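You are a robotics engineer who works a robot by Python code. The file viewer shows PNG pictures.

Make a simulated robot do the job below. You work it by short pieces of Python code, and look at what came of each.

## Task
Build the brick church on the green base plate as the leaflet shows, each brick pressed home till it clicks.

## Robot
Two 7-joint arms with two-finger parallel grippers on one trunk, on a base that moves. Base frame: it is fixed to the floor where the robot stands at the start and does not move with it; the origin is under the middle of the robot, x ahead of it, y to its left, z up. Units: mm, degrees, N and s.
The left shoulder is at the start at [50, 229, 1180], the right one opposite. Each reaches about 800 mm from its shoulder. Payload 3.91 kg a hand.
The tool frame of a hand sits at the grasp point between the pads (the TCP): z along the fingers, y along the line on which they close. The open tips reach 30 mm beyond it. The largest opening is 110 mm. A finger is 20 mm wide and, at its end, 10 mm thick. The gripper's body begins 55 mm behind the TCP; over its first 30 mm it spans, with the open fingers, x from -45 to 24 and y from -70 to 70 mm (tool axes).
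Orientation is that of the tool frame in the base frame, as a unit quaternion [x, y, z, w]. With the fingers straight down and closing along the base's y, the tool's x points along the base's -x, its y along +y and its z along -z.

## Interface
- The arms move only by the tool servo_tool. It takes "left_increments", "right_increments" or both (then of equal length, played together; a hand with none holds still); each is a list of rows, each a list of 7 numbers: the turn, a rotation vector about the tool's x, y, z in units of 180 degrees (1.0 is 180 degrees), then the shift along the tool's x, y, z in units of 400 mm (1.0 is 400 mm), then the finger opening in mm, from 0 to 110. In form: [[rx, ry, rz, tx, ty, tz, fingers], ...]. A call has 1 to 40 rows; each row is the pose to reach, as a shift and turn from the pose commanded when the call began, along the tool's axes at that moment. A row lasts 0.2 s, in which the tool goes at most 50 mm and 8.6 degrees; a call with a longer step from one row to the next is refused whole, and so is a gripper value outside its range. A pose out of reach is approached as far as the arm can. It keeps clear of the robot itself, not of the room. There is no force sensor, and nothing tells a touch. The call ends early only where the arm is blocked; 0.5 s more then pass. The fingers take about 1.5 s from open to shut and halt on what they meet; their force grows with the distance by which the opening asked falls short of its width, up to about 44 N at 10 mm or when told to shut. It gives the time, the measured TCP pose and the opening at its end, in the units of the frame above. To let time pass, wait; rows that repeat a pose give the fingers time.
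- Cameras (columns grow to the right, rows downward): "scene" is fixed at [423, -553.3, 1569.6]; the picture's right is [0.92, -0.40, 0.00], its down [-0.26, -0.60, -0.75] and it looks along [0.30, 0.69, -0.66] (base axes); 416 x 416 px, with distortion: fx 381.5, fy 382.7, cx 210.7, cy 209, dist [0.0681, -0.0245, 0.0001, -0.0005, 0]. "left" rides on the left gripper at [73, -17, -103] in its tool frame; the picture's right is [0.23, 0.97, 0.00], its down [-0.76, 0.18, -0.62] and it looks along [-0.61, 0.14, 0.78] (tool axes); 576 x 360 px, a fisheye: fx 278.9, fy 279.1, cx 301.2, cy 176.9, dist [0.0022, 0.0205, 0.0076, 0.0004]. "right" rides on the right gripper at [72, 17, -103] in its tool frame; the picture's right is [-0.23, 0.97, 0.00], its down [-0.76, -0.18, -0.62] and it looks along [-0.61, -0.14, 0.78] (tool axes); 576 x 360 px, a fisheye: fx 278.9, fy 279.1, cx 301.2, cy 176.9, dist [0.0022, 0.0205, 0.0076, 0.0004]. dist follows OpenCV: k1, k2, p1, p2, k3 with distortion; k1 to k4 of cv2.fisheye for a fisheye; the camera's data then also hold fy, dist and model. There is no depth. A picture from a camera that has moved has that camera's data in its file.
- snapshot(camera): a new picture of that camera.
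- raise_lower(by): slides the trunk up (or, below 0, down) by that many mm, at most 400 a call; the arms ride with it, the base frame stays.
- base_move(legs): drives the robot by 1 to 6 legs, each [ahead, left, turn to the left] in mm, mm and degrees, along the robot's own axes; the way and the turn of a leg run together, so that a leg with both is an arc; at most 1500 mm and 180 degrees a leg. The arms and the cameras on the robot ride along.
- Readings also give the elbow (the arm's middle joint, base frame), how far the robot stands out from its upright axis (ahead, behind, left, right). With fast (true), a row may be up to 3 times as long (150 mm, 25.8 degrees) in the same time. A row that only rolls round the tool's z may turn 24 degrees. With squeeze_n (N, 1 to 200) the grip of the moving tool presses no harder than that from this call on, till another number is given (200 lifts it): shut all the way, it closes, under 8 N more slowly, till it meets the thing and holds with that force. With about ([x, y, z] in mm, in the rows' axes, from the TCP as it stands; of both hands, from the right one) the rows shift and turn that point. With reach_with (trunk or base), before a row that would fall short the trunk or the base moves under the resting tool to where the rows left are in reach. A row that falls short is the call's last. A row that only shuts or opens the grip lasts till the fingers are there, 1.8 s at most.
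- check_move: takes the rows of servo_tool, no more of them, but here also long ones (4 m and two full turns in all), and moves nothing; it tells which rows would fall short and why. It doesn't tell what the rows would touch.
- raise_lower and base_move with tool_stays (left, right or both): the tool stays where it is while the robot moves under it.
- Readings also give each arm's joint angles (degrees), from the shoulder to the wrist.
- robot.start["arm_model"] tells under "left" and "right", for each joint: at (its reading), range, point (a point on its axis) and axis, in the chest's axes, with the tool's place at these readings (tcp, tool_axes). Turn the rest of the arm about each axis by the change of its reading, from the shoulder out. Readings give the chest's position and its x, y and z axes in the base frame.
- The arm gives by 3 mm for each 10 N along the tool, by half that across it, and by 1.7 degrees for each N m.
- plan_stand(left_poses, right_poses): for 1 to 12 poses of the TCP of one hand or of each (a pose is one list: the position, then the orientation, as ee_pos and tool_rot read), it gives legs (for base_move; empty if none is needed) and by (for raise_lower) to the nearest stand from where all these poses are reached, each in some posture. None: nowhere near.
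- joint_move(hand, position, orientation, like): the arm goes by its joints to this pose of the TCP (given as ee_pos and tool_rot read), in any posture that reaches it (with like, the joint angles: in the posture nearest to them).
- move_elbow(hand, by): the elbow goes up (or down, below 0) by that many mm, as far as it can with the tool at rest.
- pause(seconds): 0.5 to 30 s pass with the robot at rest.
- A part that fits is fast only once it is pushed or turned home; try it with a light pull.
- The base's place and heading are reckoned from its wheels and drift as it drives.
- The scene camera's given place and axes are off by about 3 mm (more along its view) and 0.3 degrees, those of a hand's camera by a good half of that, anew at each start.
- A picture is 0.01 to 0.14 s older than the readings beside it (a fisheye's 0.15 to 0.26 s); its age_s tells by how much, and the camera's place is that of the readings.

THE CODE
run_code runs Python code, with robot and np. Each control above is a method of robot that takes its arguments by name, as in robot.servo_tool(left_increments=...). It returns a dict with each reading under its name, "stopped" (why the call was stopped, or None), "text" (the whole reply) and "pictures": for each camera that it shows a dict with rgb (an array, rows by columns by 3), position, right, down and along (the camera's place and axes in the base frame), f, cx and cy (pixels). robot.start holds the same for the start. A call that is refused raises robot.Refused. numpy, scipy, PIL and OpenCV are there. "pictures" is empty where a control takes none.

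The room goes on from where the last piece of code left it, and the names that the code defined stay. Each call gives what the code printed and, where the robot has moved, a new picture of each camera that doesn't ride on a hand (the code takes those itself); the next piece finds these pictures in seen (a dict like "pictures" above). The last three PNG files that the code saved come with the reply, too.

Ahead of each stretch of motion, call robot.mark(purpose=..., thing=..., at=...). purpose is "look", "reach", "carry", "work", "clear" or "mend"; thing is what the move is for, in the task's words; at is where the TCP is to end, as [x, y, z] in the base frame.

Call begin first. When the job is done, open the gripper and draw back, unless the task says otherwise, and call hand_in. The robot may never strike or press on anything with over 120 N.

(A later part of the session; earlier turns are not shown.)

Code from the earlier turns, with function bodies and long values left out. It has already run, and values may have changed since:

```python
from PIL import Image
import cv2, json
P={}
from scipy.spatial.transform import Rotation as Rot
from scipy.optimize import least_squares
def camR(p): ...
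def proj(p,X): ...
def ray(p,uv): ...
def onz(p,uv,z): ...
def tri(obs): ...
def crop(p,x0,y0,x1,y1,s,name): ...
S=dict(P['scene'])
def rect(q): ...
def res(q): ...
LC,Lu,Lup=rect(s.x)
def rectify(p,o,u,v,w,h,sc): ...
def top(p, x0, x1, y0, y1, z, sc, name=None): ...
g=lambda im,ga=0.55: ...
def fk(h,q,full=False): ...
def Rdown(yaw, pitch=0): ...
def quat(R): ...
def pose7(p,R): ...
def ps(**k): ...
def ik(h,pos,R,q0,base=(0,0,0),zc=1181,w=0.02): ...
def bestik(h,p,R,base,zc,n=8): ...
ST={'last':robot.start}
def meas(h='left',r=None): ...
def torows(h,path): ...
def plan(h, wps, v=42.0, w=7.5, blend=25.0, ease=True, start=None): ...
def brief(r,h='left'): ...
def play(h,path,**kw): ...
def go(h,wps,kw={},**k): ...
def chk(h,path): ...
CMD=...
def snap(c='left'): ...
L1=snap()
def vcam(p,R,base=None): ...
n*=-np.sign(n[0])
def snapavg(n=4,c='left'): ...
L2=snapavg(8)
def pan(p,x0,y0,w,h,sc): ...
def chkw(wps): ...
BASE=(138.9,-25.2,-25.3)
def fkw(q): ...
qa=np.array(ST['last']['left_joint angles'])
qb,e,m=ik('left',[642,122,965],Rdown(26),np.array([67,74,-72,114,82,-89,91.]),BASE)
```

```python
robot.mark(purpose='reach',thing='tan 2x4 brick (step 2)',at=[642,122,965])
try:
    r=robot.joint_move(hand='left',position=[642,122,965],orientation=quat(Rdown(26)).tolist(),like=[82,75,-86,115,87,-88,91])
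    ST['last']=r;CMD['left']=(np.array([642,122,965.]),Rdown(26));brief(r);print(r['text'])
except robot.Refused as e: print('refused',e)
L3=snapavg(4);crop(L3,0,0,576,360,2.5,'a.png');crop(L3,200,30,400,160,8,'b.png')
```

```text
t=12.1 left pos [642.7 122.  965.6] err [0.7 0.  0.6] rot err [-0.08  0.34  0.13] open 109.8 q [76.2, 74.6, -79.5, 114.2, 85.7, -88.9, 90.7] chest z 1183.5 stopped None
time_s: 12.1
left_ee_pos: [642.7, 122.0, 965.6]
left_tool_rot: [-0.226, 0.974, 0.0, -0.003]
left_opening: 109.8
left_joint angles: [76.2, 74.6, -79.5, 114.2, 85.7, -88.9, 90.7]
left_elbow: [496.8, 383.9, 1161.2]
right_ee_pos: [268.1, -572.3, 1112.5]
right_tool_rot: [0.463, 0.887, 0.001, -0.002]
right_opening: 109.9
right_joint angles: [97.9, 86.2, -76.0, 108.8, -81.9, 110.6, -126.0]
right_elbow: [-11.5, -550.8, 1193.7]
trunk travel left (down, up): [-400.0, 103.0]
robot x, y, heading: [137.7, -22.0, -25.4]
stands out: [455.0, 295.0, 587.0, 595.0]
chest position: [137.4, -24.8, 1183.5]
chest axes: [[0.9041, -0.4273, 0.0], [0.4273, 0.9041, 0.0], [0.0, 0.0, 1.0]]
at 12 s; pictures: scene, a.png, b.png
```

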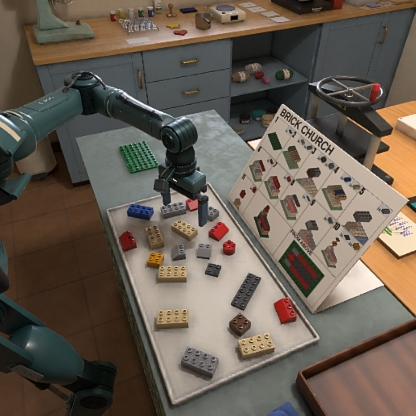

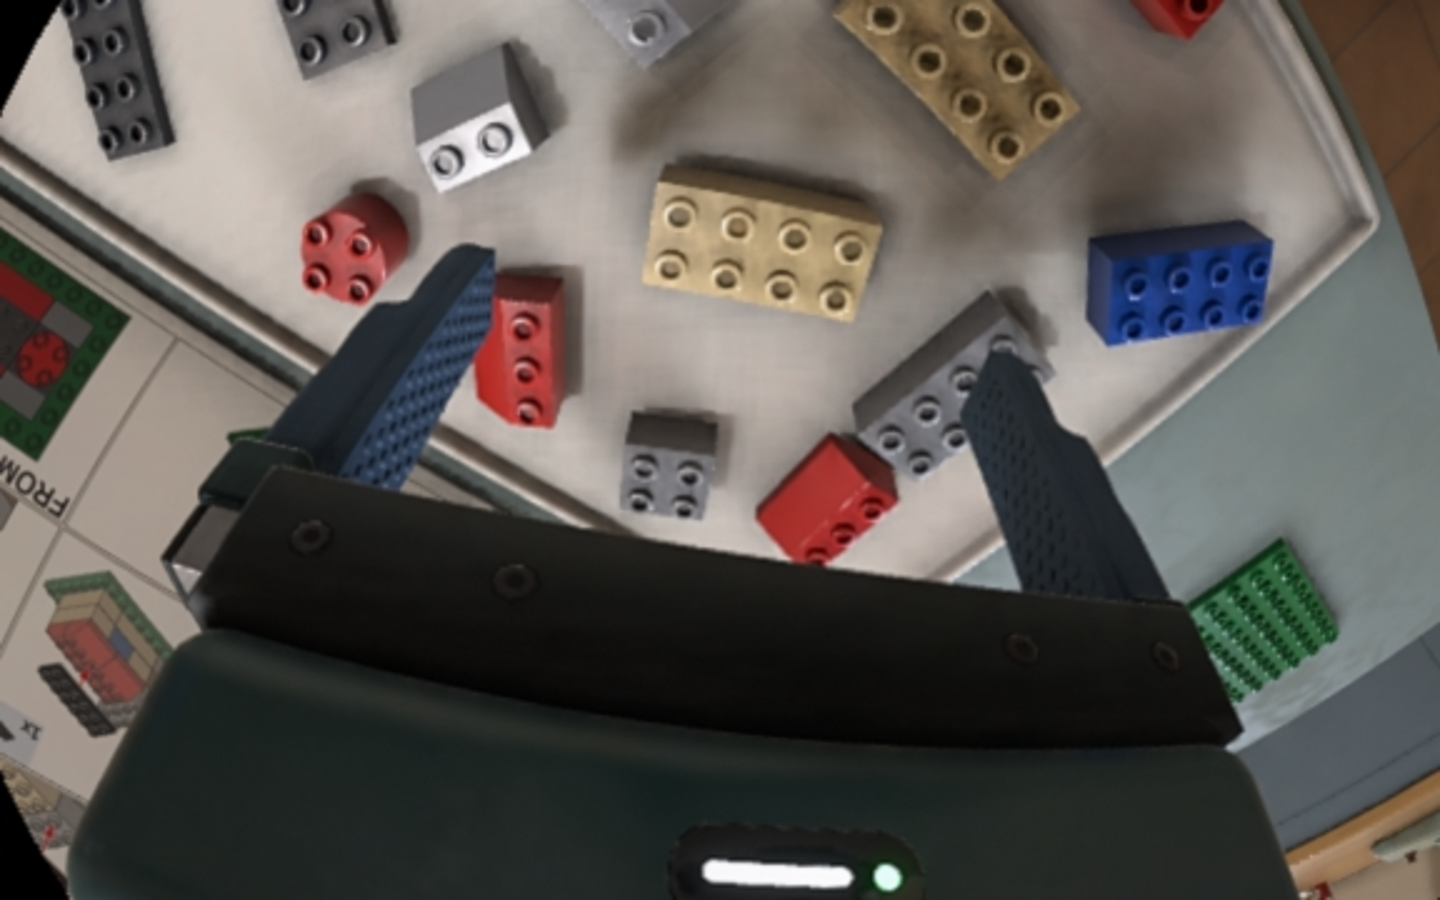

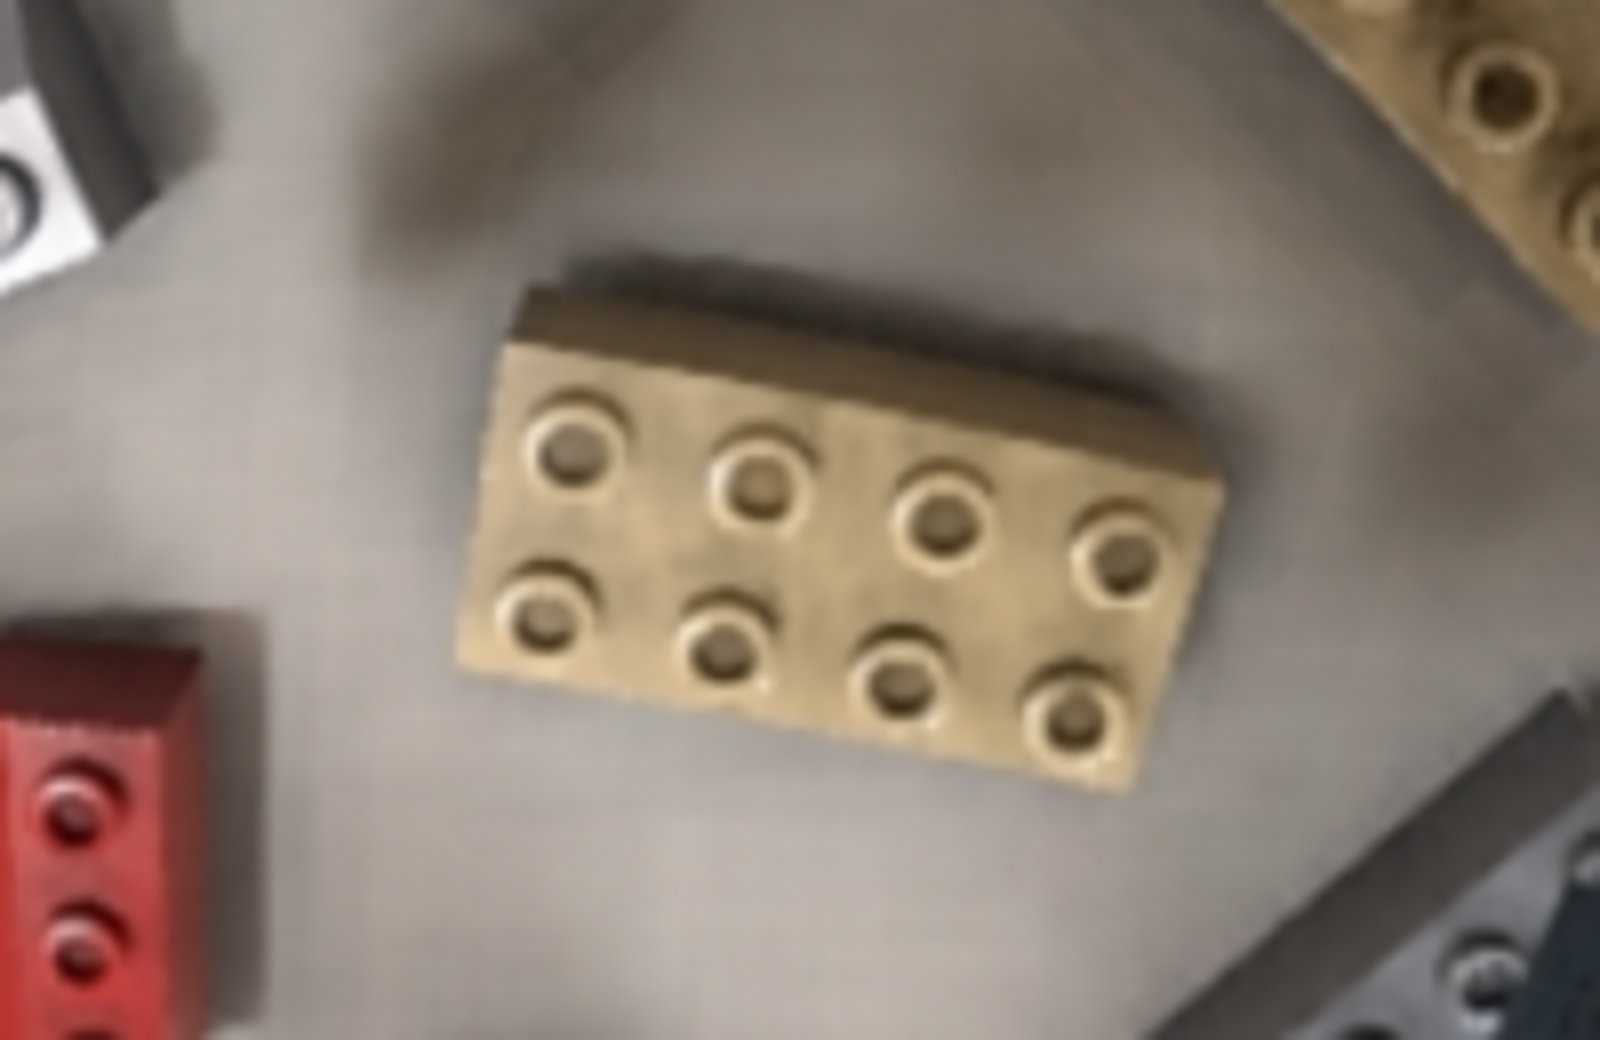

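```python
from scipy.ndimage import gaussian_filter
DIM=dict(H=19.2,HP=9.6,rs=4.7,ri=3.2,hs=4.5,lip=4.8,gap=0.1,HB=4.0,flat=16.)
def T4(p,R=None,yaw=None):
    T=np.eye(4);T[:3,3]=p
    T[:3,:3]=R if R is not None else Rot.from_euler('z',yaw or 0,degrees=True).as_matrix();return T
def geom(kind):
    # local: X along the length, Y across, origin bottom centre. slopes fall toward -Y
    t,n=kind[0],int(kind[1:]);D=DIM;m=6 if t=='g' else 2
    H={'b':D['H'],'s':D['H'],'p':D['HP'],'r':D['H'],'g':D['HB']}[t]
    a=n*8-D['gap'];b=m*8-D['gap']
    pl=[([0,0,1],H),([0,0,-1],0)]
    if t=='r': pl+=[([np.cos(k*np.pi/16),np.sin(k*np.pi/16),0],a) for k in range(32)]
    else: pl+=[([1,0,0],a),([-1,0,0],a),([0,1,0],b),([0,-1,0],b)]
    ys=(np.arange(m)-(m-1)/2)*16
    if t=='s':
        y0=16-D['flat'];nn=np.array([0,-(H-D['lip']),b+y0]);nn/=np.linalg.norm(nn);pl.append((nn,nn[2]*H+nn[1]*y0));ys=[8]
    st=[(x,y) for x in (np.arange(n)-(n-1)/2)*16 for y in ys]
    return np.array([p[0] for p in pl],float),np.array([p[1] for p in pl],float),np.array(st),H,a,b
NL=28
class View:
    def __init__(s,p,box,ss=3):
        s.p=p;x0,y0,x1,y1=[int(v) for v in box];H,W=p['rgb'].shape[:2]
        s.x0,s.y0,s.x1,s.y1=max(x0,0),max(y0,0),min(x1,W),min(y1,H);s.ss=ss
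        u=s.x0+(np.arange((s.x1-s.x0)*ss)+.5)/ss-.5;v=s.y0+(np.arange((s.y1-s.y0)*ss)+.5)/ss-.5
        U,V=np.meshgrid(u,v);j=np.random.default_rng(1).uniform(-.5,.5,(2,)+U.shape)/ss
        s.d=ray(p,np.stack([(U+j[0]).ravel(),(V+j[1]).ravel()],1)).reshape(U.shape+(3,)).astype(np.float32)
        s.img=p['rgb'][s.y0:s.y1,s.x0:s.x1].astype(np.float32)
    def sl(s,uv,m=1.5):
        a=np.floor((uv.min(0)-m-[s.x0,s.y0]+.5)*s.ss).astype(int);b=np.ceil((uv.max(0)+m-[s.x0,s.y0]+.5)*s.ss).astype(int)
        a=np.maximum(a,0);b=np.maximum(b,0);return (slice(a[1],b[1]),slice(a[0],b[0]))
    def convex(s,N,Dd,T,corn,lab,zb,L0,lmap=None):
        sl=s.sl(proj(s.p,corn@T[:3,:3].T+T[:3,3]),4);d=s.d[sl]
        if d.size==0:return
        o=T[:3,:3].T@(s.p['position']-T[:3,3]);Nw=(N@T[:3,:3].T).astype(np.float32);num=(Dd-N@o)
        tn=np.full(d.shape[:2],-1e9,np.float32);tf=np.full(d.shape[:2],1e9,np.float32);k=np.zeros(d.shape[:2],np.int32)
        for i in range(len(N)):
            den=d@Nw[i];den[np.abs(den)<1e-9]=1e-9;t=np.float32(num[i])/den;ent=den<0
            up=ent&(t>tn);tn[up]=t[up];k[up]=i;np.minimum(tf,np.where(ent,1e9,t),out=tf)
        hit=(tn<tf)&(tn>0)&(tn<zb[sl])
        if lmap is not None:k=lmap[k]
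        zb[sl][hit]=tn[hit];lab[sl][hit]=L0+k[hit]
    def part(s,kind,T,lab,zb,L0):
        N,Dd,st,H,a,b=geom(kind);corn=np.array([[x,y,z] for x in(-a,0,a) for y in(-b,0,b) for z in(0,H)])
        s.convex(N,Dd,T,corn,lab,zb,L0,np.r_[0,1,2+np.arange(32)//4] if kind[0]=='r' else None)
        R=T[:3,:3];o=R.T@(s.p['position']-T[:3,3]);rs,ri,hs=DIM['rs'],DIM['ri'],DIM['hs'];Rf=R.astype(np.float32)
        cb=np.array([[x,y,z] for x in(-rs,rs) for y in(-rs,rs) for z in(H,H+hs)])
        uvs=proj(s.p,(cb[None]+np.c_[st,np.zeros(len(st))][:,None]).reshape(-1,3)@R.T+T[:3,3]).reshape(len(st),8,2)
        for (x,y),uv in zip(st,uvs):
            sl=s.sl(uv,.5);d=s.d[sl]
            if d.size==0:continue
            d=d@Rf;ox,oy=o[0]-x,o[1]-y;dx,dy,dz=d[...,0],d[...,1],np.minimum(d[...,2],-1e-6)
            tt=(H+hs-o[2])/dz;r2=(ox+dx*tt)**2+(oy+dy*tt)**2
            A=dx*dx+dy*dy+1e-12;B=ox*dx+oy*dy;C=ox*ox+oy*oy
            disc=B*B-A*(C-rs*rs);ts=(-B-np.sqrt(np.maximum(disc,0)))/A;z=o[2]+dz*ts
            side=(disc>0)&(z>=H)&(z<=H+hs);tp=r2<rs*rs;hole=r2<ri*ri
            ti=(-B+np.sqrt(np.maximum(B*B-A*(C-ri*ri),0)))/A;zi=o[2]+dz*ti
            t=np.where(tp,tt,ts);tq=np.where(hole,ti,ts)
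            sec=((np.arctan2(oy+dy*tq,ox+dx*tq)/(2*np.pi)+.5)*7.999).astype(np.int32)
            k=np.where(hole,np.where(zi<H,11,20+sec),np.where(tp,10,12+sec))
            hit=(side|tp)&(t<zb[sl]);zb[sl][hit]=t[hit];lab[sl][hit]=L0+k[hit]
    def render(s,parts,base=None):
        if base is None: lab=np.zeros(s.d.shape[:2],np.int32);zb=np.full(s.d.shape[:2],1e8,np.float32)
        else: lab,zb=base[0].copy(),base[1].copy()
        for i,kind,T in parts:s.part(kind,T,lab,zb,1+i*NL)
        return lab,zb
    def down(s,a): return cv2.resize(a,(s.x1-s.x0,s.y1-s.y0),interpolation=cv2.INTER_AREA)
def overlay(p,parts,box,sc,name=None,extra=None,gam=0.75):
    x0,y0,x1,y1=[int(v) for v in box];V=View(p,box,1);ss=int(sc)
    V.ss=ss;u=V.x0+(np.arange((V.x1-V.x0)*ss)+.5)/ss-.5;v=V.y0+(np.arange((V.y1-V.y0)*ss)+.5)/ss-.5
    U,W=np.meshgrid(u,v);V.d=ray(p,np.stack([U.ravel(),W.ravel()],1)).reshape(U.shape+(3,)).astype(np.float32)
    lab,_=V.render([(i,k,T) for i,(k,T) in enumerate(parts)]);k=(lab-1)%NL;k2=np.where(k>=20,11,np.where(k>=12,12,k));lab=np.where(lab>0,lab-k+k2,0)
    im=cv2.resize(g(V.img,gam),None,fx=ss,fy=ss,interpolation=cv2.INTER_CUBIC)
    e=np.zeros(lab.shape,bool);e[:-1]|=lab[:-1]!=lab[1:];e[:,:-1]|=lab[:,:-1]!=lab[:,1:]
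    im[e]=(im[e]*0.35+np.array([0,255,255])*0.65).astype(np.uint8)
    for pl_ in (extra or []):
        uv=(proj(p,pl_)-[V.x0,V.y0]+.5)*ss-.5;cv2.polylines(im,[np.round(uv*16).astype(np.int32)],False,(255,255,0),1,cv2.LINE_AA,4)
    if name:Image.fromarray(im).save(name)
    return im
def fingerlines(p,o=None):
    o=p['open'] if o is None else o;tp,R=p['tcp'];out=[]
    for sg in(-1,1):
        a=sg*o/2;b=sg*(o/2+10)
        out+=[np.array([[10,a,-20],[10,a,0],[10,a,30],[-10,a,30],[-10,a,0],[-10,a,-20]])@R.T+tp,np.array([[10,a,30],[10,b,30],[10,b,15]])@R.T+tp]
    return out
overlay(L3,[('b4',T4([642,122,860],yaw=116))],(120,40,460,220),5,'a.png',fingerlines(L3),0.5)
p,R=L3['tcp'];print(R.T@(L3['position']-p))
```

```text
[  71.93378748  -17.44554829 -102.7050294 ]
at 12 s; pictures: a.png
```

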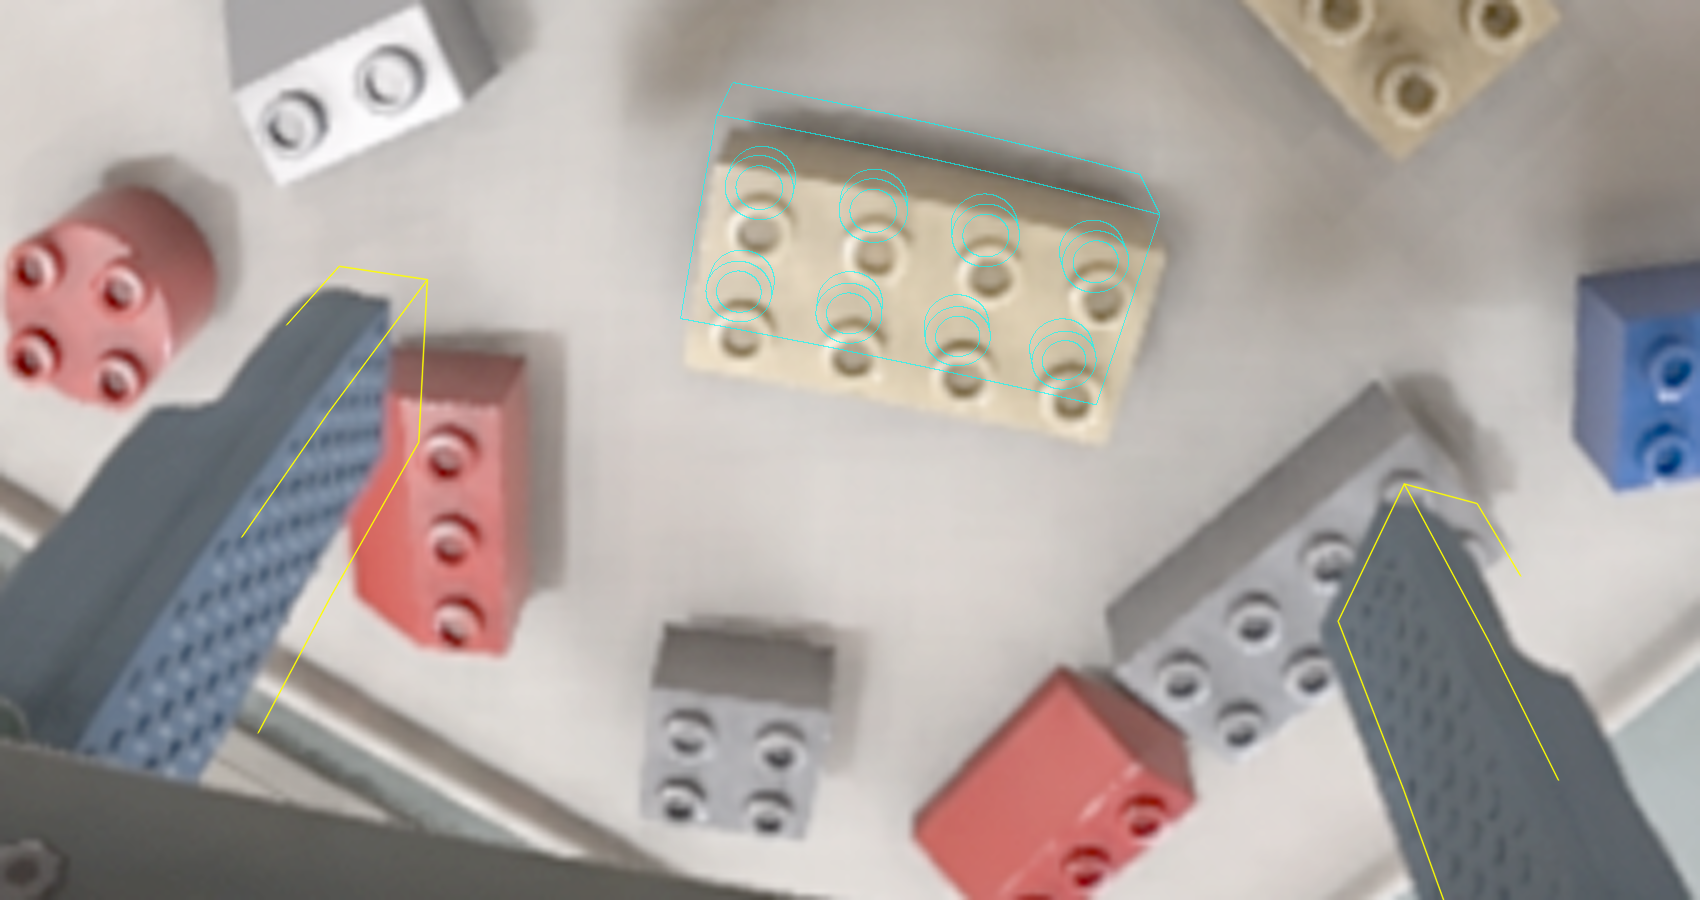

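```python
def grid(im,x0,y0,sc,step=10):
    im=im.copy()
    for x in range((x0//step+1)*step,x0+im.shape[1]//sc,step):
        X=int((x-x0+.5)*sc);cv2.line(im,(X,0),(X,8),(255,255,0),1);cv2.putText(im,str(x),(X-12,20),0,0.4,(255,255,0),1)
    for y in range((y0//step+1)*step,y0+im.shape[0]//sc,step):
        Y=int((y-y0+.5)*sc);cv2.line(im,(0,Y),(8,Y),(255,255,0),1);cv2.putText(im,str(y),(10,Y+4),0,0.4,(255,255,0),1)
    return im
def zoom(p,x0,y0,x1,y1,sc,gam=0.75):
    return grid(cv2.resize(g(p['rgb'][y0:y1,x0:x1],gam),None,fx=sc,fy=sc,interpolation=cv2.INTER_CUBIC),x0,y0,sc)
Image.fromarray(np.hstack([zoom(L1,110,90,210,200,8,0.5),zoom(L1,370,135,470,245,8,0.5)])).save('a.png')
Image.fromarray(np.hstack([zoom(L2,110,90,210,200,8,0.5),zoom(L2,370,135,470,245,8,0.5)])).save('b.png')
```

```text
at 12 s; pictures: a.png, b.png
```

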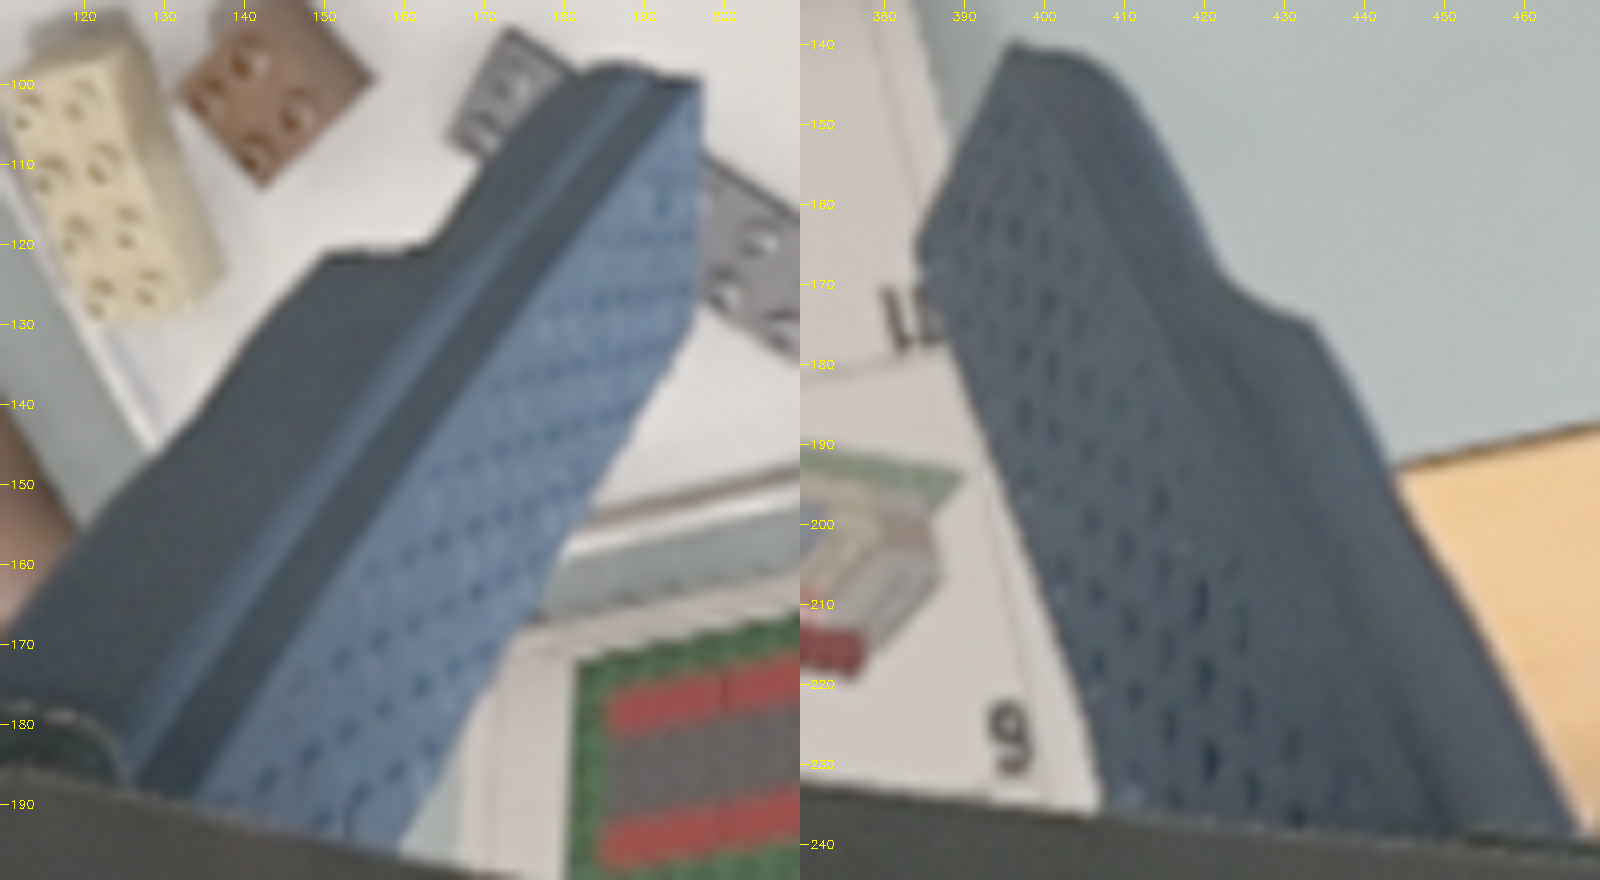

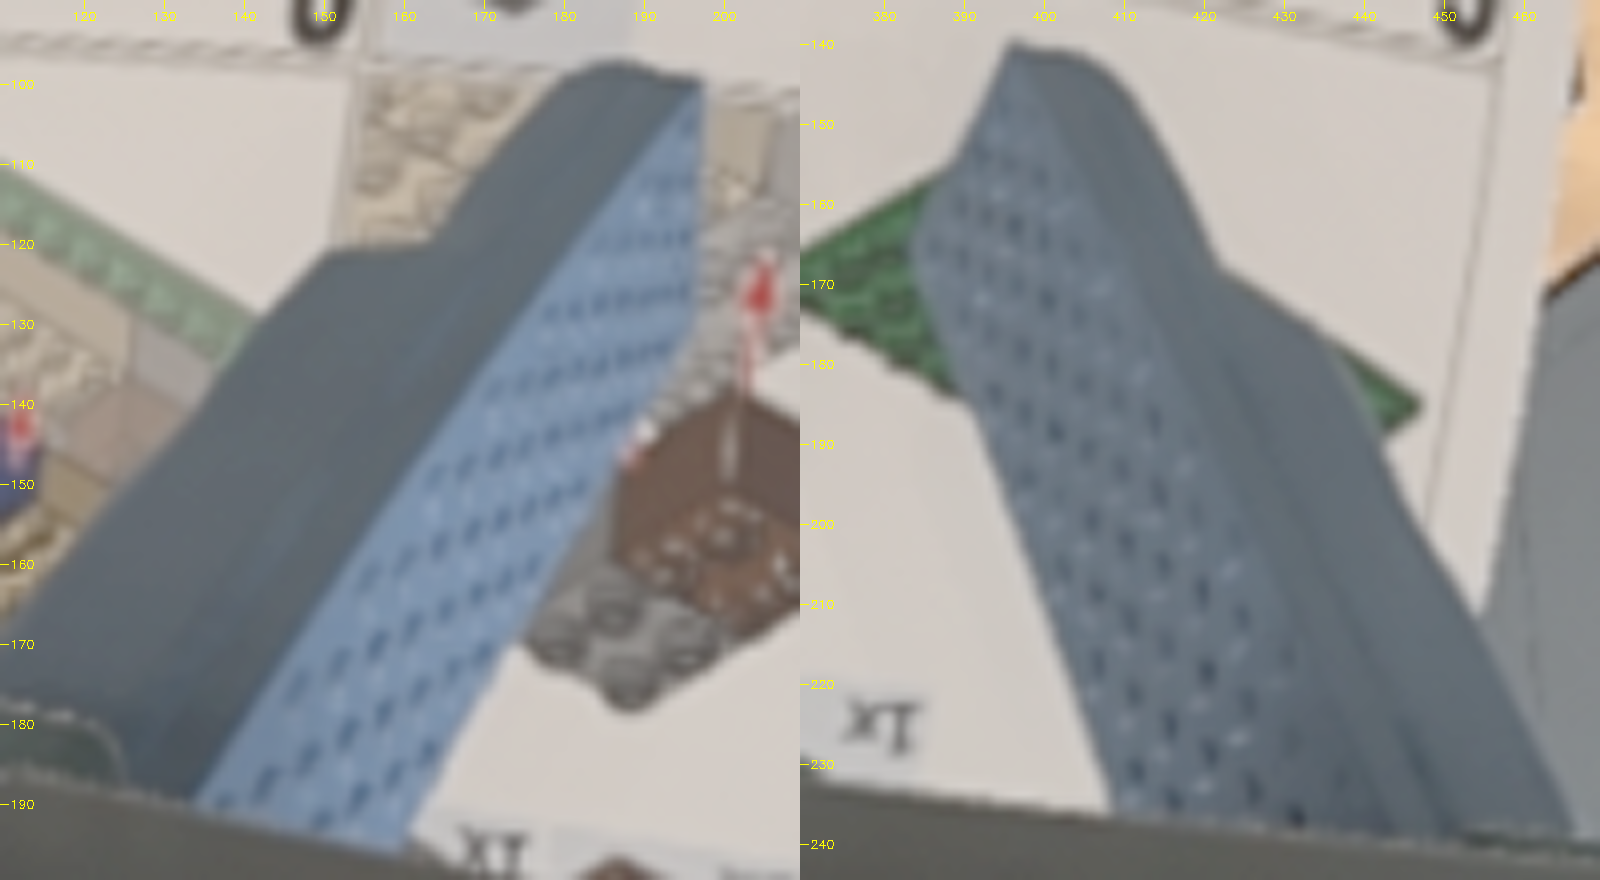

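```python
CTs=[p['tcp'][1].T@(p['position']-p['tcp'][0]) for p in (L1,L2,L3)];CRs=[p['tcp'][1].T@camR(p) for p in (L1,L2,L3)]
print(np.round(CTs,2));CT=np.mean(CTs,0);CR=Rot.from_matrix(np.array(CRs)).mean().as_matrix()
print([np.degrees(Rot.from_matrix(c@CR.T).as_rotvec()).round(2) for c in CRs])
def toolcam(dc=(0,0,0),dr=(0,0,0)):
    c=dict(L1);c['position']=CT+np.array(dc);M=Rot.from_rotvec(np.radians(dr)).as_matrix()@CR;c['right'],c['down'],c['along']=M[:,0],M[:,1],M[:,2];return c
def fres(q):
    c=toolcam(q[:3],q[3:6]);w,z1,z2,z3,ho=q[6:]
    X=[[w,-ho,30],[-w,-ho,30],[w,-ho,z1],[-w,-ho,z2],[w,ho,30],[-w,ho,30],[-w,ho,z3]]
    uv=np.array([(197.5,99.25),(196.5,130.1),(133.9,189.5),(159.5,195.75),(396.1,139.25),(383.6,164.9),(407.6,236)])
    return np.r_[(proj(c,X)-uv).ravel()/0.4,q[:3]/3,q[3:6]/0.2,(ho-54.9)/0.3]
s=least_squares(fres,[0,0,0,0,0,0,9,-30,-30,-30,55]);print(s.x.round(2),s.fun.round(1))
def hp(a,sig=0.75,big=2.5):
    b=cv2.GaussianBlur(a,(0,0),sig) if sig else a
    return b-cv2.GaussianBlur(b,(0,0),big)
def fingermask(V,o=None):
    p=V.p;tp,R=p['tcp'];o=p['open'] if o is None else o
    lab=np.zeros(V.d.shape[:2],np.int32);zb=np.full(V.d.shape[:2],1e8,np.float32)
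    N=np.array([[1,0,0],[-1,0,0],[0,1,0],[0,-1,0],[0,0,1],[0,0,-1.]]);bx=[(-45,24.5,-75,75,-90,-54)]
    for sg in(-1,1):
        for th,z1 in((10.5,30.5),(17,12)):
            y=sorted([sg*(o/2-.3),sg*(o/2+th)]);bx.append((-10.3,10.3,y[0],y[1],-56,z1))
    for b in bx:
        corn=np.array([[x,y,z] for x in b[:2] for y in np.linspace(b[2],b[3],5) for z in b[4:]])
        V.convex(N,np.array([b[1],-b[0],b[3],-b[2],b[5],-b[4]]),T4(tp,R),corn,lab,zb,1)
    return V.down((lab>0).astype(np.float32))>0
def bbox(p,parts,m=7):
    uv=[]
    for kind,T in parts:
        _,_,_,H,a,b=geom(kind);uv.append(proj(p,np.array([[x,y,z] for x in(-a,0,a) for y in(-b,0,b) for z in(0,H+4.5)])@T[:3,:3].T+T[:3,3]))
    uv=np.vstack(uv);return np.r_[uv.min(0)-m,uv.max(0)+m+1]
def fit(p,fn,x0,step,fixed=[],prior=None,sigs=(2.5,1.5,0,0,0,0),mask=True,verbose=False,box=None,ss=3):
    # fn(x)-> list of (kind,T) that move; fixed: parts that only hide / lie behind
    x=np.array(x0,float);step=np.array(step,float);mv=fn(x)
    V=View(p,bbox(p,mv,12) if box is None else box,ss)
    base=V.render([(i,k,T) for i,(k,T) in enumerate(fixed)]);nf=len(fixed)
    rend=lambda x:V.render([(nf+i,k,T) for i,(k,T) in enumerate(fn(x))],base)[0]
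    bad=fingermask(V) if mask else np.zeros(V.img.shape[:2],bool)
    ok=(~(cv2.dilate(bad.astype(np.uint8),np.ones((3,3),np.uint8))>0)).astype(np.float32)
    I=np.sqrt(V.img+4)*16
    def mb(a,s_):
        return cv2.GaussianBlur(a*ok[...,None],(0,0),s_).reshape(a.shape)/(cv2.GaussianBlur(ok,(0,0),s_)[...,None]+1e-4)
    for sg in sigs:
        def F(a,model):
            if model:a=cv2.GaussianBlur(a,(0,0),0.65).reshape(a.shape)
            if sg:a=mb(a,sg)
            return a-mb(a,2.5+sg*1.5)
        lab=rend(x);ids=np.unique(lab)[1:]
        near=cv2.dilate((V.down((lab>nf*NL).astype(np.float32))>0).astype(np.uint8),np.ones((7+int(sg*2),)*2,np.uint8))>0
        sel=near&(ok>0)
        if sel.sum()<50: print('not in view');return x,None
        M=np.stack([F(V.down((lab==k).astype(np.float32))[...,None],1)[...,0][sel] for k in ids],1)
        Y=F(I,0)[sel];w=np.ones(len(Y))
        # colours pulled toward the mean under each label
        c0=np.array([(lambda m:(I*m[...,None]).sum((0,1))/(m.sum()+1e-6))(V.down((lab==k).astype(np.float32))*ok+1e-9) for k in np.r_[0,ids]]);c0=c0[1:]-c0[0]
        for _ in range(3):
            A=M*w[:,None];col=np.linalg.solve(A.T@M+0.05*np.eye(len(ids)),A.T@Y+0.05*c0);r=Y-M@col;e=np.linalg.norm(r,axis=1);w=1/(1+(e/(3*np.median(e)+1e-3))**2)
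        lut=np.zeros((max(lab.max(),(nf+len(mv))*NL)+2,3),np.float32);lut[ids]=col
        for i in range(nf+len(mv)):
            own=[k for k in ids if 1+i*NL<=k<1+(i+1)*NL]
            if own:
                for k in range(1+i*NL,1+(i+1)*NL):
                    if k not in own: lut[k]=lut[own].mean(0)
        J=[]
        for j in range(len(x)):
            d=np.zeros(len(x));d[j]=step[j]*(1+sg*0.7)
            J.append(F(V.down(lut[rend(x+d)]-lut[rend(x-d)]),1)[sel]/(2*d[j]))
        J=np.array(J);A=M*w[:,None];G=np.linalg.inv(A.T@M+0.05*np.eye(len(ids)))
        Jp=np.array([j-M@(G@(A.T@j)) for j in J]) if sg==0 else J
        s2=(w*e*e).sum()/w.sum()/3*25
        Hh=np.einsum('inc,jnc,n->ij',Jp,Jp,w)/s2;b=np.einsum('inc,nc,n->i',Jp,r,w)/s2
        if prior is not None:
            Pm=1/np.array(prior,float)**2;Hh=Hh+np.diag(Pm);b=b+Pm*(np.array(x0)-x)
        dx=np.linalg.solve(Hh+1e-6*np.eye(len(x)),b);lim=np.abs(dx/(step*(5+5*sg))).max();x=x+dx/max(1,lim)
        if verbose:print(sg,x.round(2),round(float(np.sqrt(s2/25)),2))
    return x,dict(sd=np.sqrt(np.diag(np.linalg.inv(Hh+1e-6*np.eye(len(x))))),rms=float(np.sqrt(s2/25)),expl=1-(r**2).sum()/(Y**2).sum())
import time;t0=time.time()
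x,inf=fit(L3,lambda x:[('b4',T4(x[:3],yaw=x[3]))],[647,124,860,117],[.3,.3,.6,.6],verbose=True,sigs=(2.5,2.5,1.5,1,0,0,0,0));print(inf,time.time()-t0)
overlay(L3,[('b4',T4(x[:3],yaw=x[3]))],(245,55,365,140),12,'a.png');
```

```text
[[  73.16  -18.14 -103.35]
 [  71.83  -16.55 -101.81]
 [  71.93  -17.45 -102.71]]
[array([ 0.03,  0.12, -0.06]), array([-0.09,  0.07,  0.03]), array([ 0.06, -0.19,  0.04])]
[ 6.900e-01  3.220e+00  2.230e+00  3.000e-02 -1.900e-01  1.700e-01
  9.500e+00 -4.117e+01 -2.382e+01 -2.394e+01  5.495e+01] [ 0.3 -0.4  0.2 -0.1  0.3  0.2 -0.6 -0.3 -0.9 -0.2 -0.9  1.6  1.3 -0.4
  0.2  1.1  0.7  0.1 -1.   0.8  0.2]
2.5 [645.72 123.41 863.44 117.64] 4.71
2.5 [645.03 123.23 865.2  117.89] 4.21
1.5 [644.79 123.32 866.06 117.72] 5.56
1 [644.84 123.55 866.15 117.53] 6.47
0 [644.97 123.79 866.23 117.3 ] 7.2
0 [645.05 124.17 866.37 117.19] 6.72
0 [645.04 124.61 866.31 117.18] 5.79
0 [645.04 124.82 866.21 117.22] 4.85
{'sd': array([0.05511516, 0.05022551, 0.15770818, 0.06056685]), 'rms': 4.851635885181777, 'expl': np.float64(0.7176111692958458)} 1.4354908466339111
at 12 s; pictures: a.png
```

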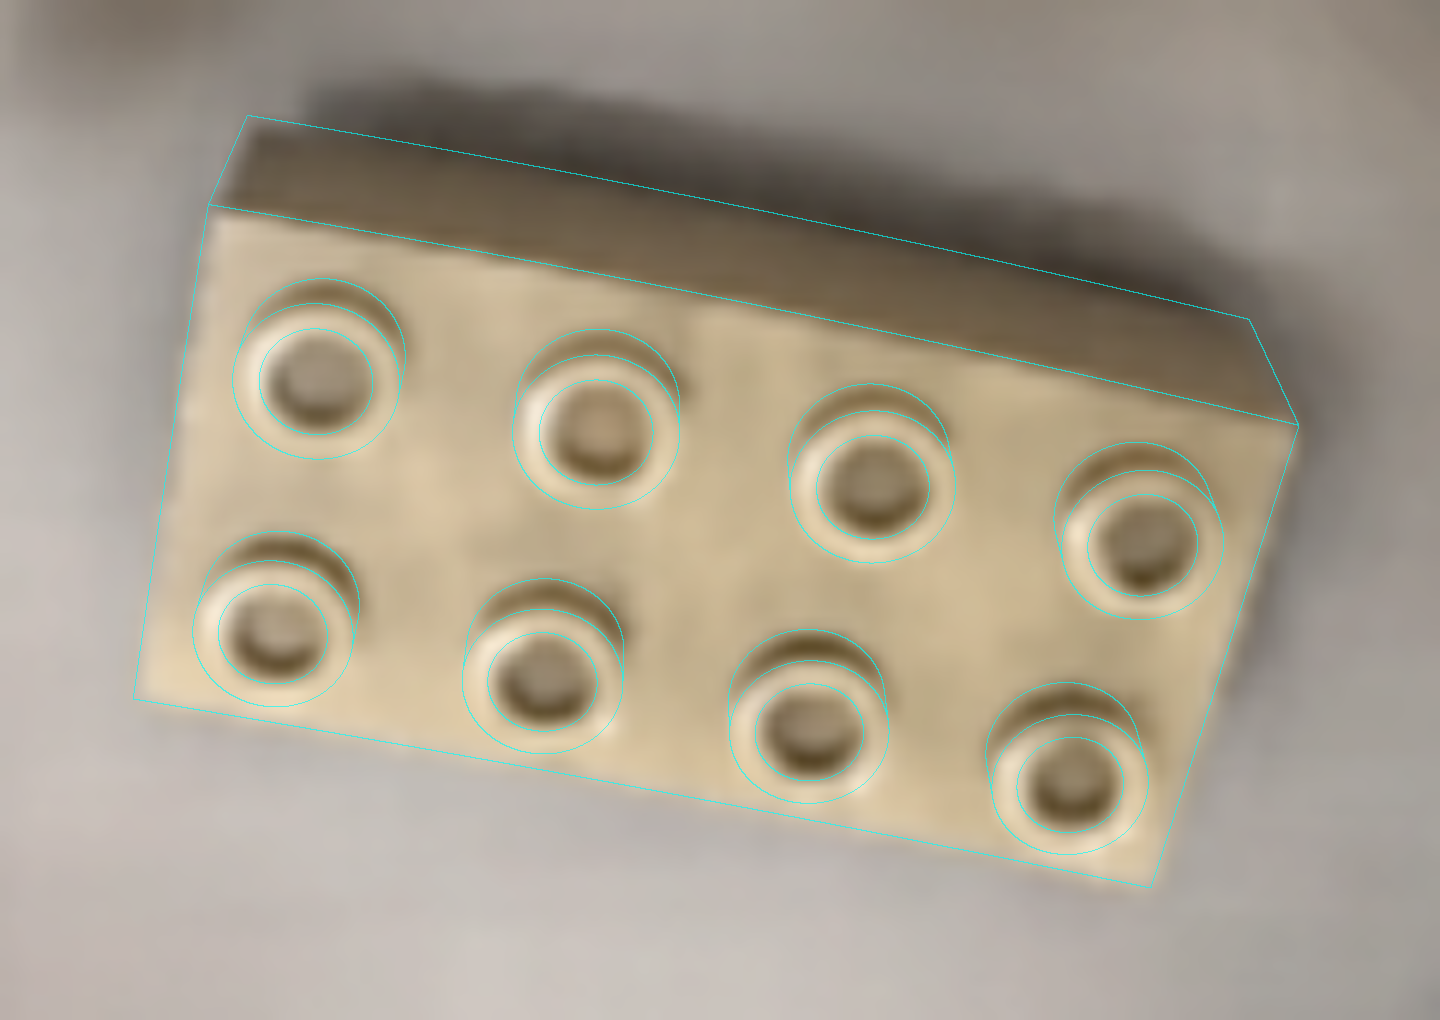

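```python
DC=np.array([0.7,3.2,2.2]);DR=np.array([0.03,-0.19,0.17])
def fixcam(raw,cmd=None):
    c=dict(raw);tp,R=raw['tcp'];R2=camR(raw)@CR.T;Rm=Rot.from_matrix(np.array([R,R2])).mean().as_matrix()
    pm=(tp+raw['position']-R2@CT)/2
    pos=pm if cmd is None else np.array(cmd,float)
    M=Rm@Rot.from_rotvec(np.radians(DR)).as_matrix()@CR
    c['position']=pos+Rm@(CT+DC);c['right'],c['down'],c['along']=M[:,0],M[:,1],M[:,2];c['tcp']=(pos,Rm);c['pm']=pm;c['raw']=raw;return c
def shot(n=3,free=True): return fixcam(snapavg(n),CMD['left'][0] if free else None)
C3=fixcam(L3);C1=fixcam(L1)
SG=(2.5,2.5,1.5,1.5,0.8,0.8,0.8,0,0,0,0,0,0)
# name: kind, x, y, yaw (local X); slopes fall toward local -Y
BR={'T1':['b4',563,132,90],'T2':['b4',643,124,117],'T3':['b4',566,-2,-18],'T4':['b4',530,-108,-17],'T5':['b4',660,-229,-6],
'G1':['b4',641,207,-3],'G2':['b4',548,-216,-40],'BL':['b4',556,238,-37],'BN':['b2',655,-176,25],'G22':['b2',728,150,28],'OR':['b2',541,55,-35],
'RS1':['s3',708,206,3],'RS2':['s3',719,81,32],'RS3':['s3',497,147,-86],'RS4':['s3',757,-184,-98],'GS1':['s2',656,34,-35],'GS2':['s2',602,54,-97],
'P22':['p2',654,-22,42],'P26':['p6',703,-106,38],'RD':['r2',720,16,20]}
ZT=864.
def BT(k,z=None): b=BR[k];return (b[0],T4([b[1],b[2],ZT if z is None else z],yaw=b[3]))
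overlay(C3,[BT(k) for k in BR],(0,0,576,240),3,'a.png')
overlay(C1,[BT(k) for k in BR],(70,0,430,160),4,'b.png');
```

```text
at 12 s; pictures: a.png, b.png
```

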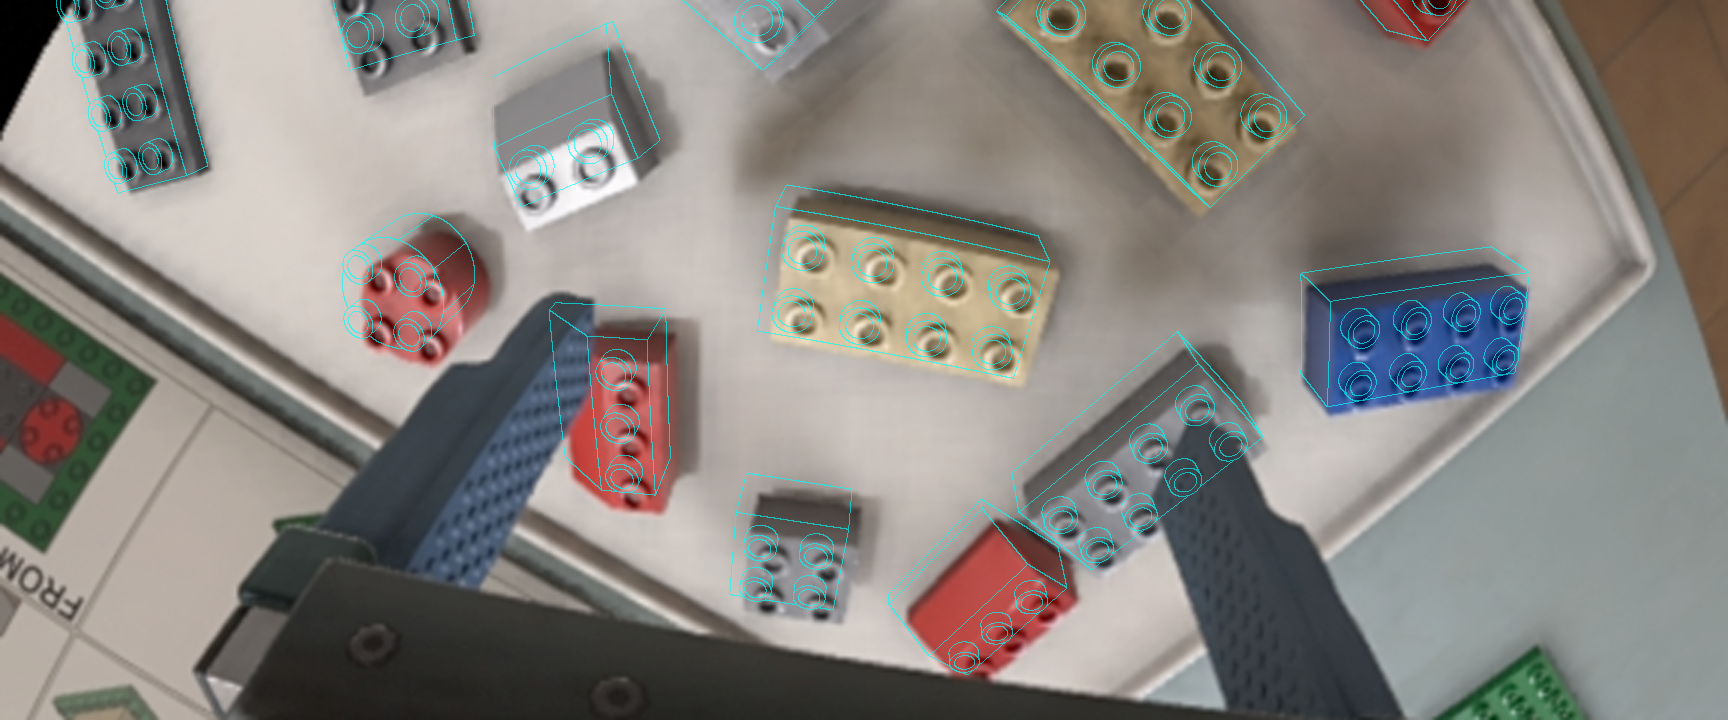

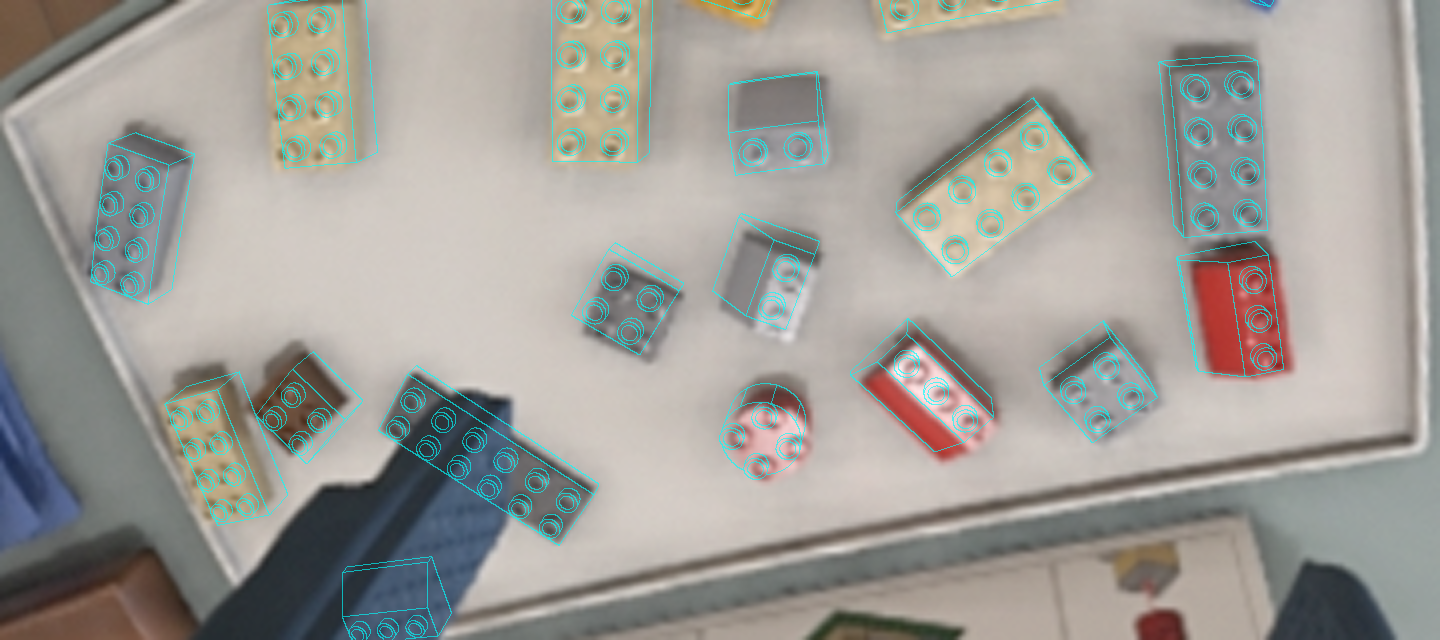

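```python
def fitbrick(c,k,z0=None,zsd=10,sigs=None,xy=None,others=True):
    b=BR[k];x0=[b[1],b[2],ZT if z0 is None else z0,b[3]]
    if xy is not None:x0[:2]=xy
    fx=[BT(j) for j in BR if j!=k and np.hypot(BR[j][1]-b[1],BR[j][2]-b[2])<75] if others else []
    return fit(c,lambda x:[(b[0],T4(x[:3],yaw=x[3]))],x0,[.3,.3,.6,.6],fixed=fx,prior=[20,20,zsd,20],sigs=sigs or SG)
F1={};F3={}
for k in ['T2','G1','GS1','GS2','RS1','RS2','G22','RD','P22','T3','T4','G2','T5','BN','P26']:
    x,inf=fitbrick(C1,k,zsd=0.01,others=False);F1[k]=x;BR[k][1],BR[k][2],BR[k][3]=x[0],x[1],x[3];print('C1',k,x.round(1),round(inf['expl'],2))
for k in ['T2','T1','BL','G1','GS1','RS1','RS2','G22','RD','P22','P26']:
    x,inf=fitbrick(C3,k,zsd=0.01,others=False,sigs=(4,4)+SG);x2,inf2=fitbrick(C3,k,zsd=10,others=False,xy=x[:2]);F3[k]=x;print('C3',k,x.round(1),round(inf['expl'],2),x2.round(1),round(inf2['expl'],2))
overlay(C3,[(BR[k][0],T4(x[:3],yaw=x[3])) for k,x in F3.items()],(0,0,576,240),3,'a.png');
```

```text
C1 T2 [643.3 124.5 864.  117.4] 0.56
C1 G1 [640.8 208.5 864.   -2.9] 0.33
C1 GS1 [662.   34.3 864.  -33.6] 0.74
C1 GS2 [ 603.    56.3  864.  -103.1] 0.62
C1 RS1 [709.4 209.6 864.    3.6] 0.6
C1 RS2 [723.4  83.2 864.   31.1] 0.85
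C1 G22 [731.3 153.4 864.   29. ] 0.69
C1 RD [721.7  19.1 864.   19.5] 0.82
C1 P22 [659.8 -21.4 864.   48.2] 0.66
C1 T3 [568.4  -1.  864.  -22.8] 0.62
C1 T4 [ 530.7 -110.8  864.   -21.1] 0.67
C1 G2 [ 546.  -218.1  864.   -45.6] 0.57
C1 T5 [ 657.6 -234.5  864.    -8.7] 0.38
C1 BN [ 650.5 -181.1  864.    20.6] 0.67
C1 P26 [ 704.2 -107.7  864.    38.9] 0.76
C3 T2 [643.2 127.5 864.  117.1] 0.78 [643.3 127.7 863.6 117.1] 0.79
C3 T1 [564.6 130.9 864.   87.7] 0.23 [565.  133.1 862.8  87.4] 0.75
C3 BL [558.1 241.3 864.  -38.3] 0.75 [557.7 243.6 861.3 -38.4] 0.8
C3 G1 [642.  212.  864.   -3.1] 0.66 [642.9 213.3 861.9  -2.9] 0.68
C3 GS1 [661.5  37.6 864.  -33.2] 0.85 [662.3  37.3 861.9 -33.5] 0.87
C3 RS1 [708.8 212.1 864.    3.8] 0.53 [707.9 211.2 866.3   4.4] 0.56
C3 RS2 [722.9  86.5 864.   30.4] 0.69 [721.3  86.3 866.3  30.6] 0.67
C3 G22 [731.2 156.3 864.   28.3] 0.79 [730.7 156.  864.6  28.1] 0.78
C3 RD [721.2  22.7 864.   18.8] 0.72 [722.2  22.2 862.5  18.7] 0.73
C3 P22 [658.6 -17.6 864.   48.4] 0.66 [661.3 -20.6 857.5  49. ] 0.73
C3 P26 [ 701.  -101.   864.    37.7] 0.5 [ 705.  -105.7  858.3   37.7] 0.56
at 12 s; pictures: a.png
```

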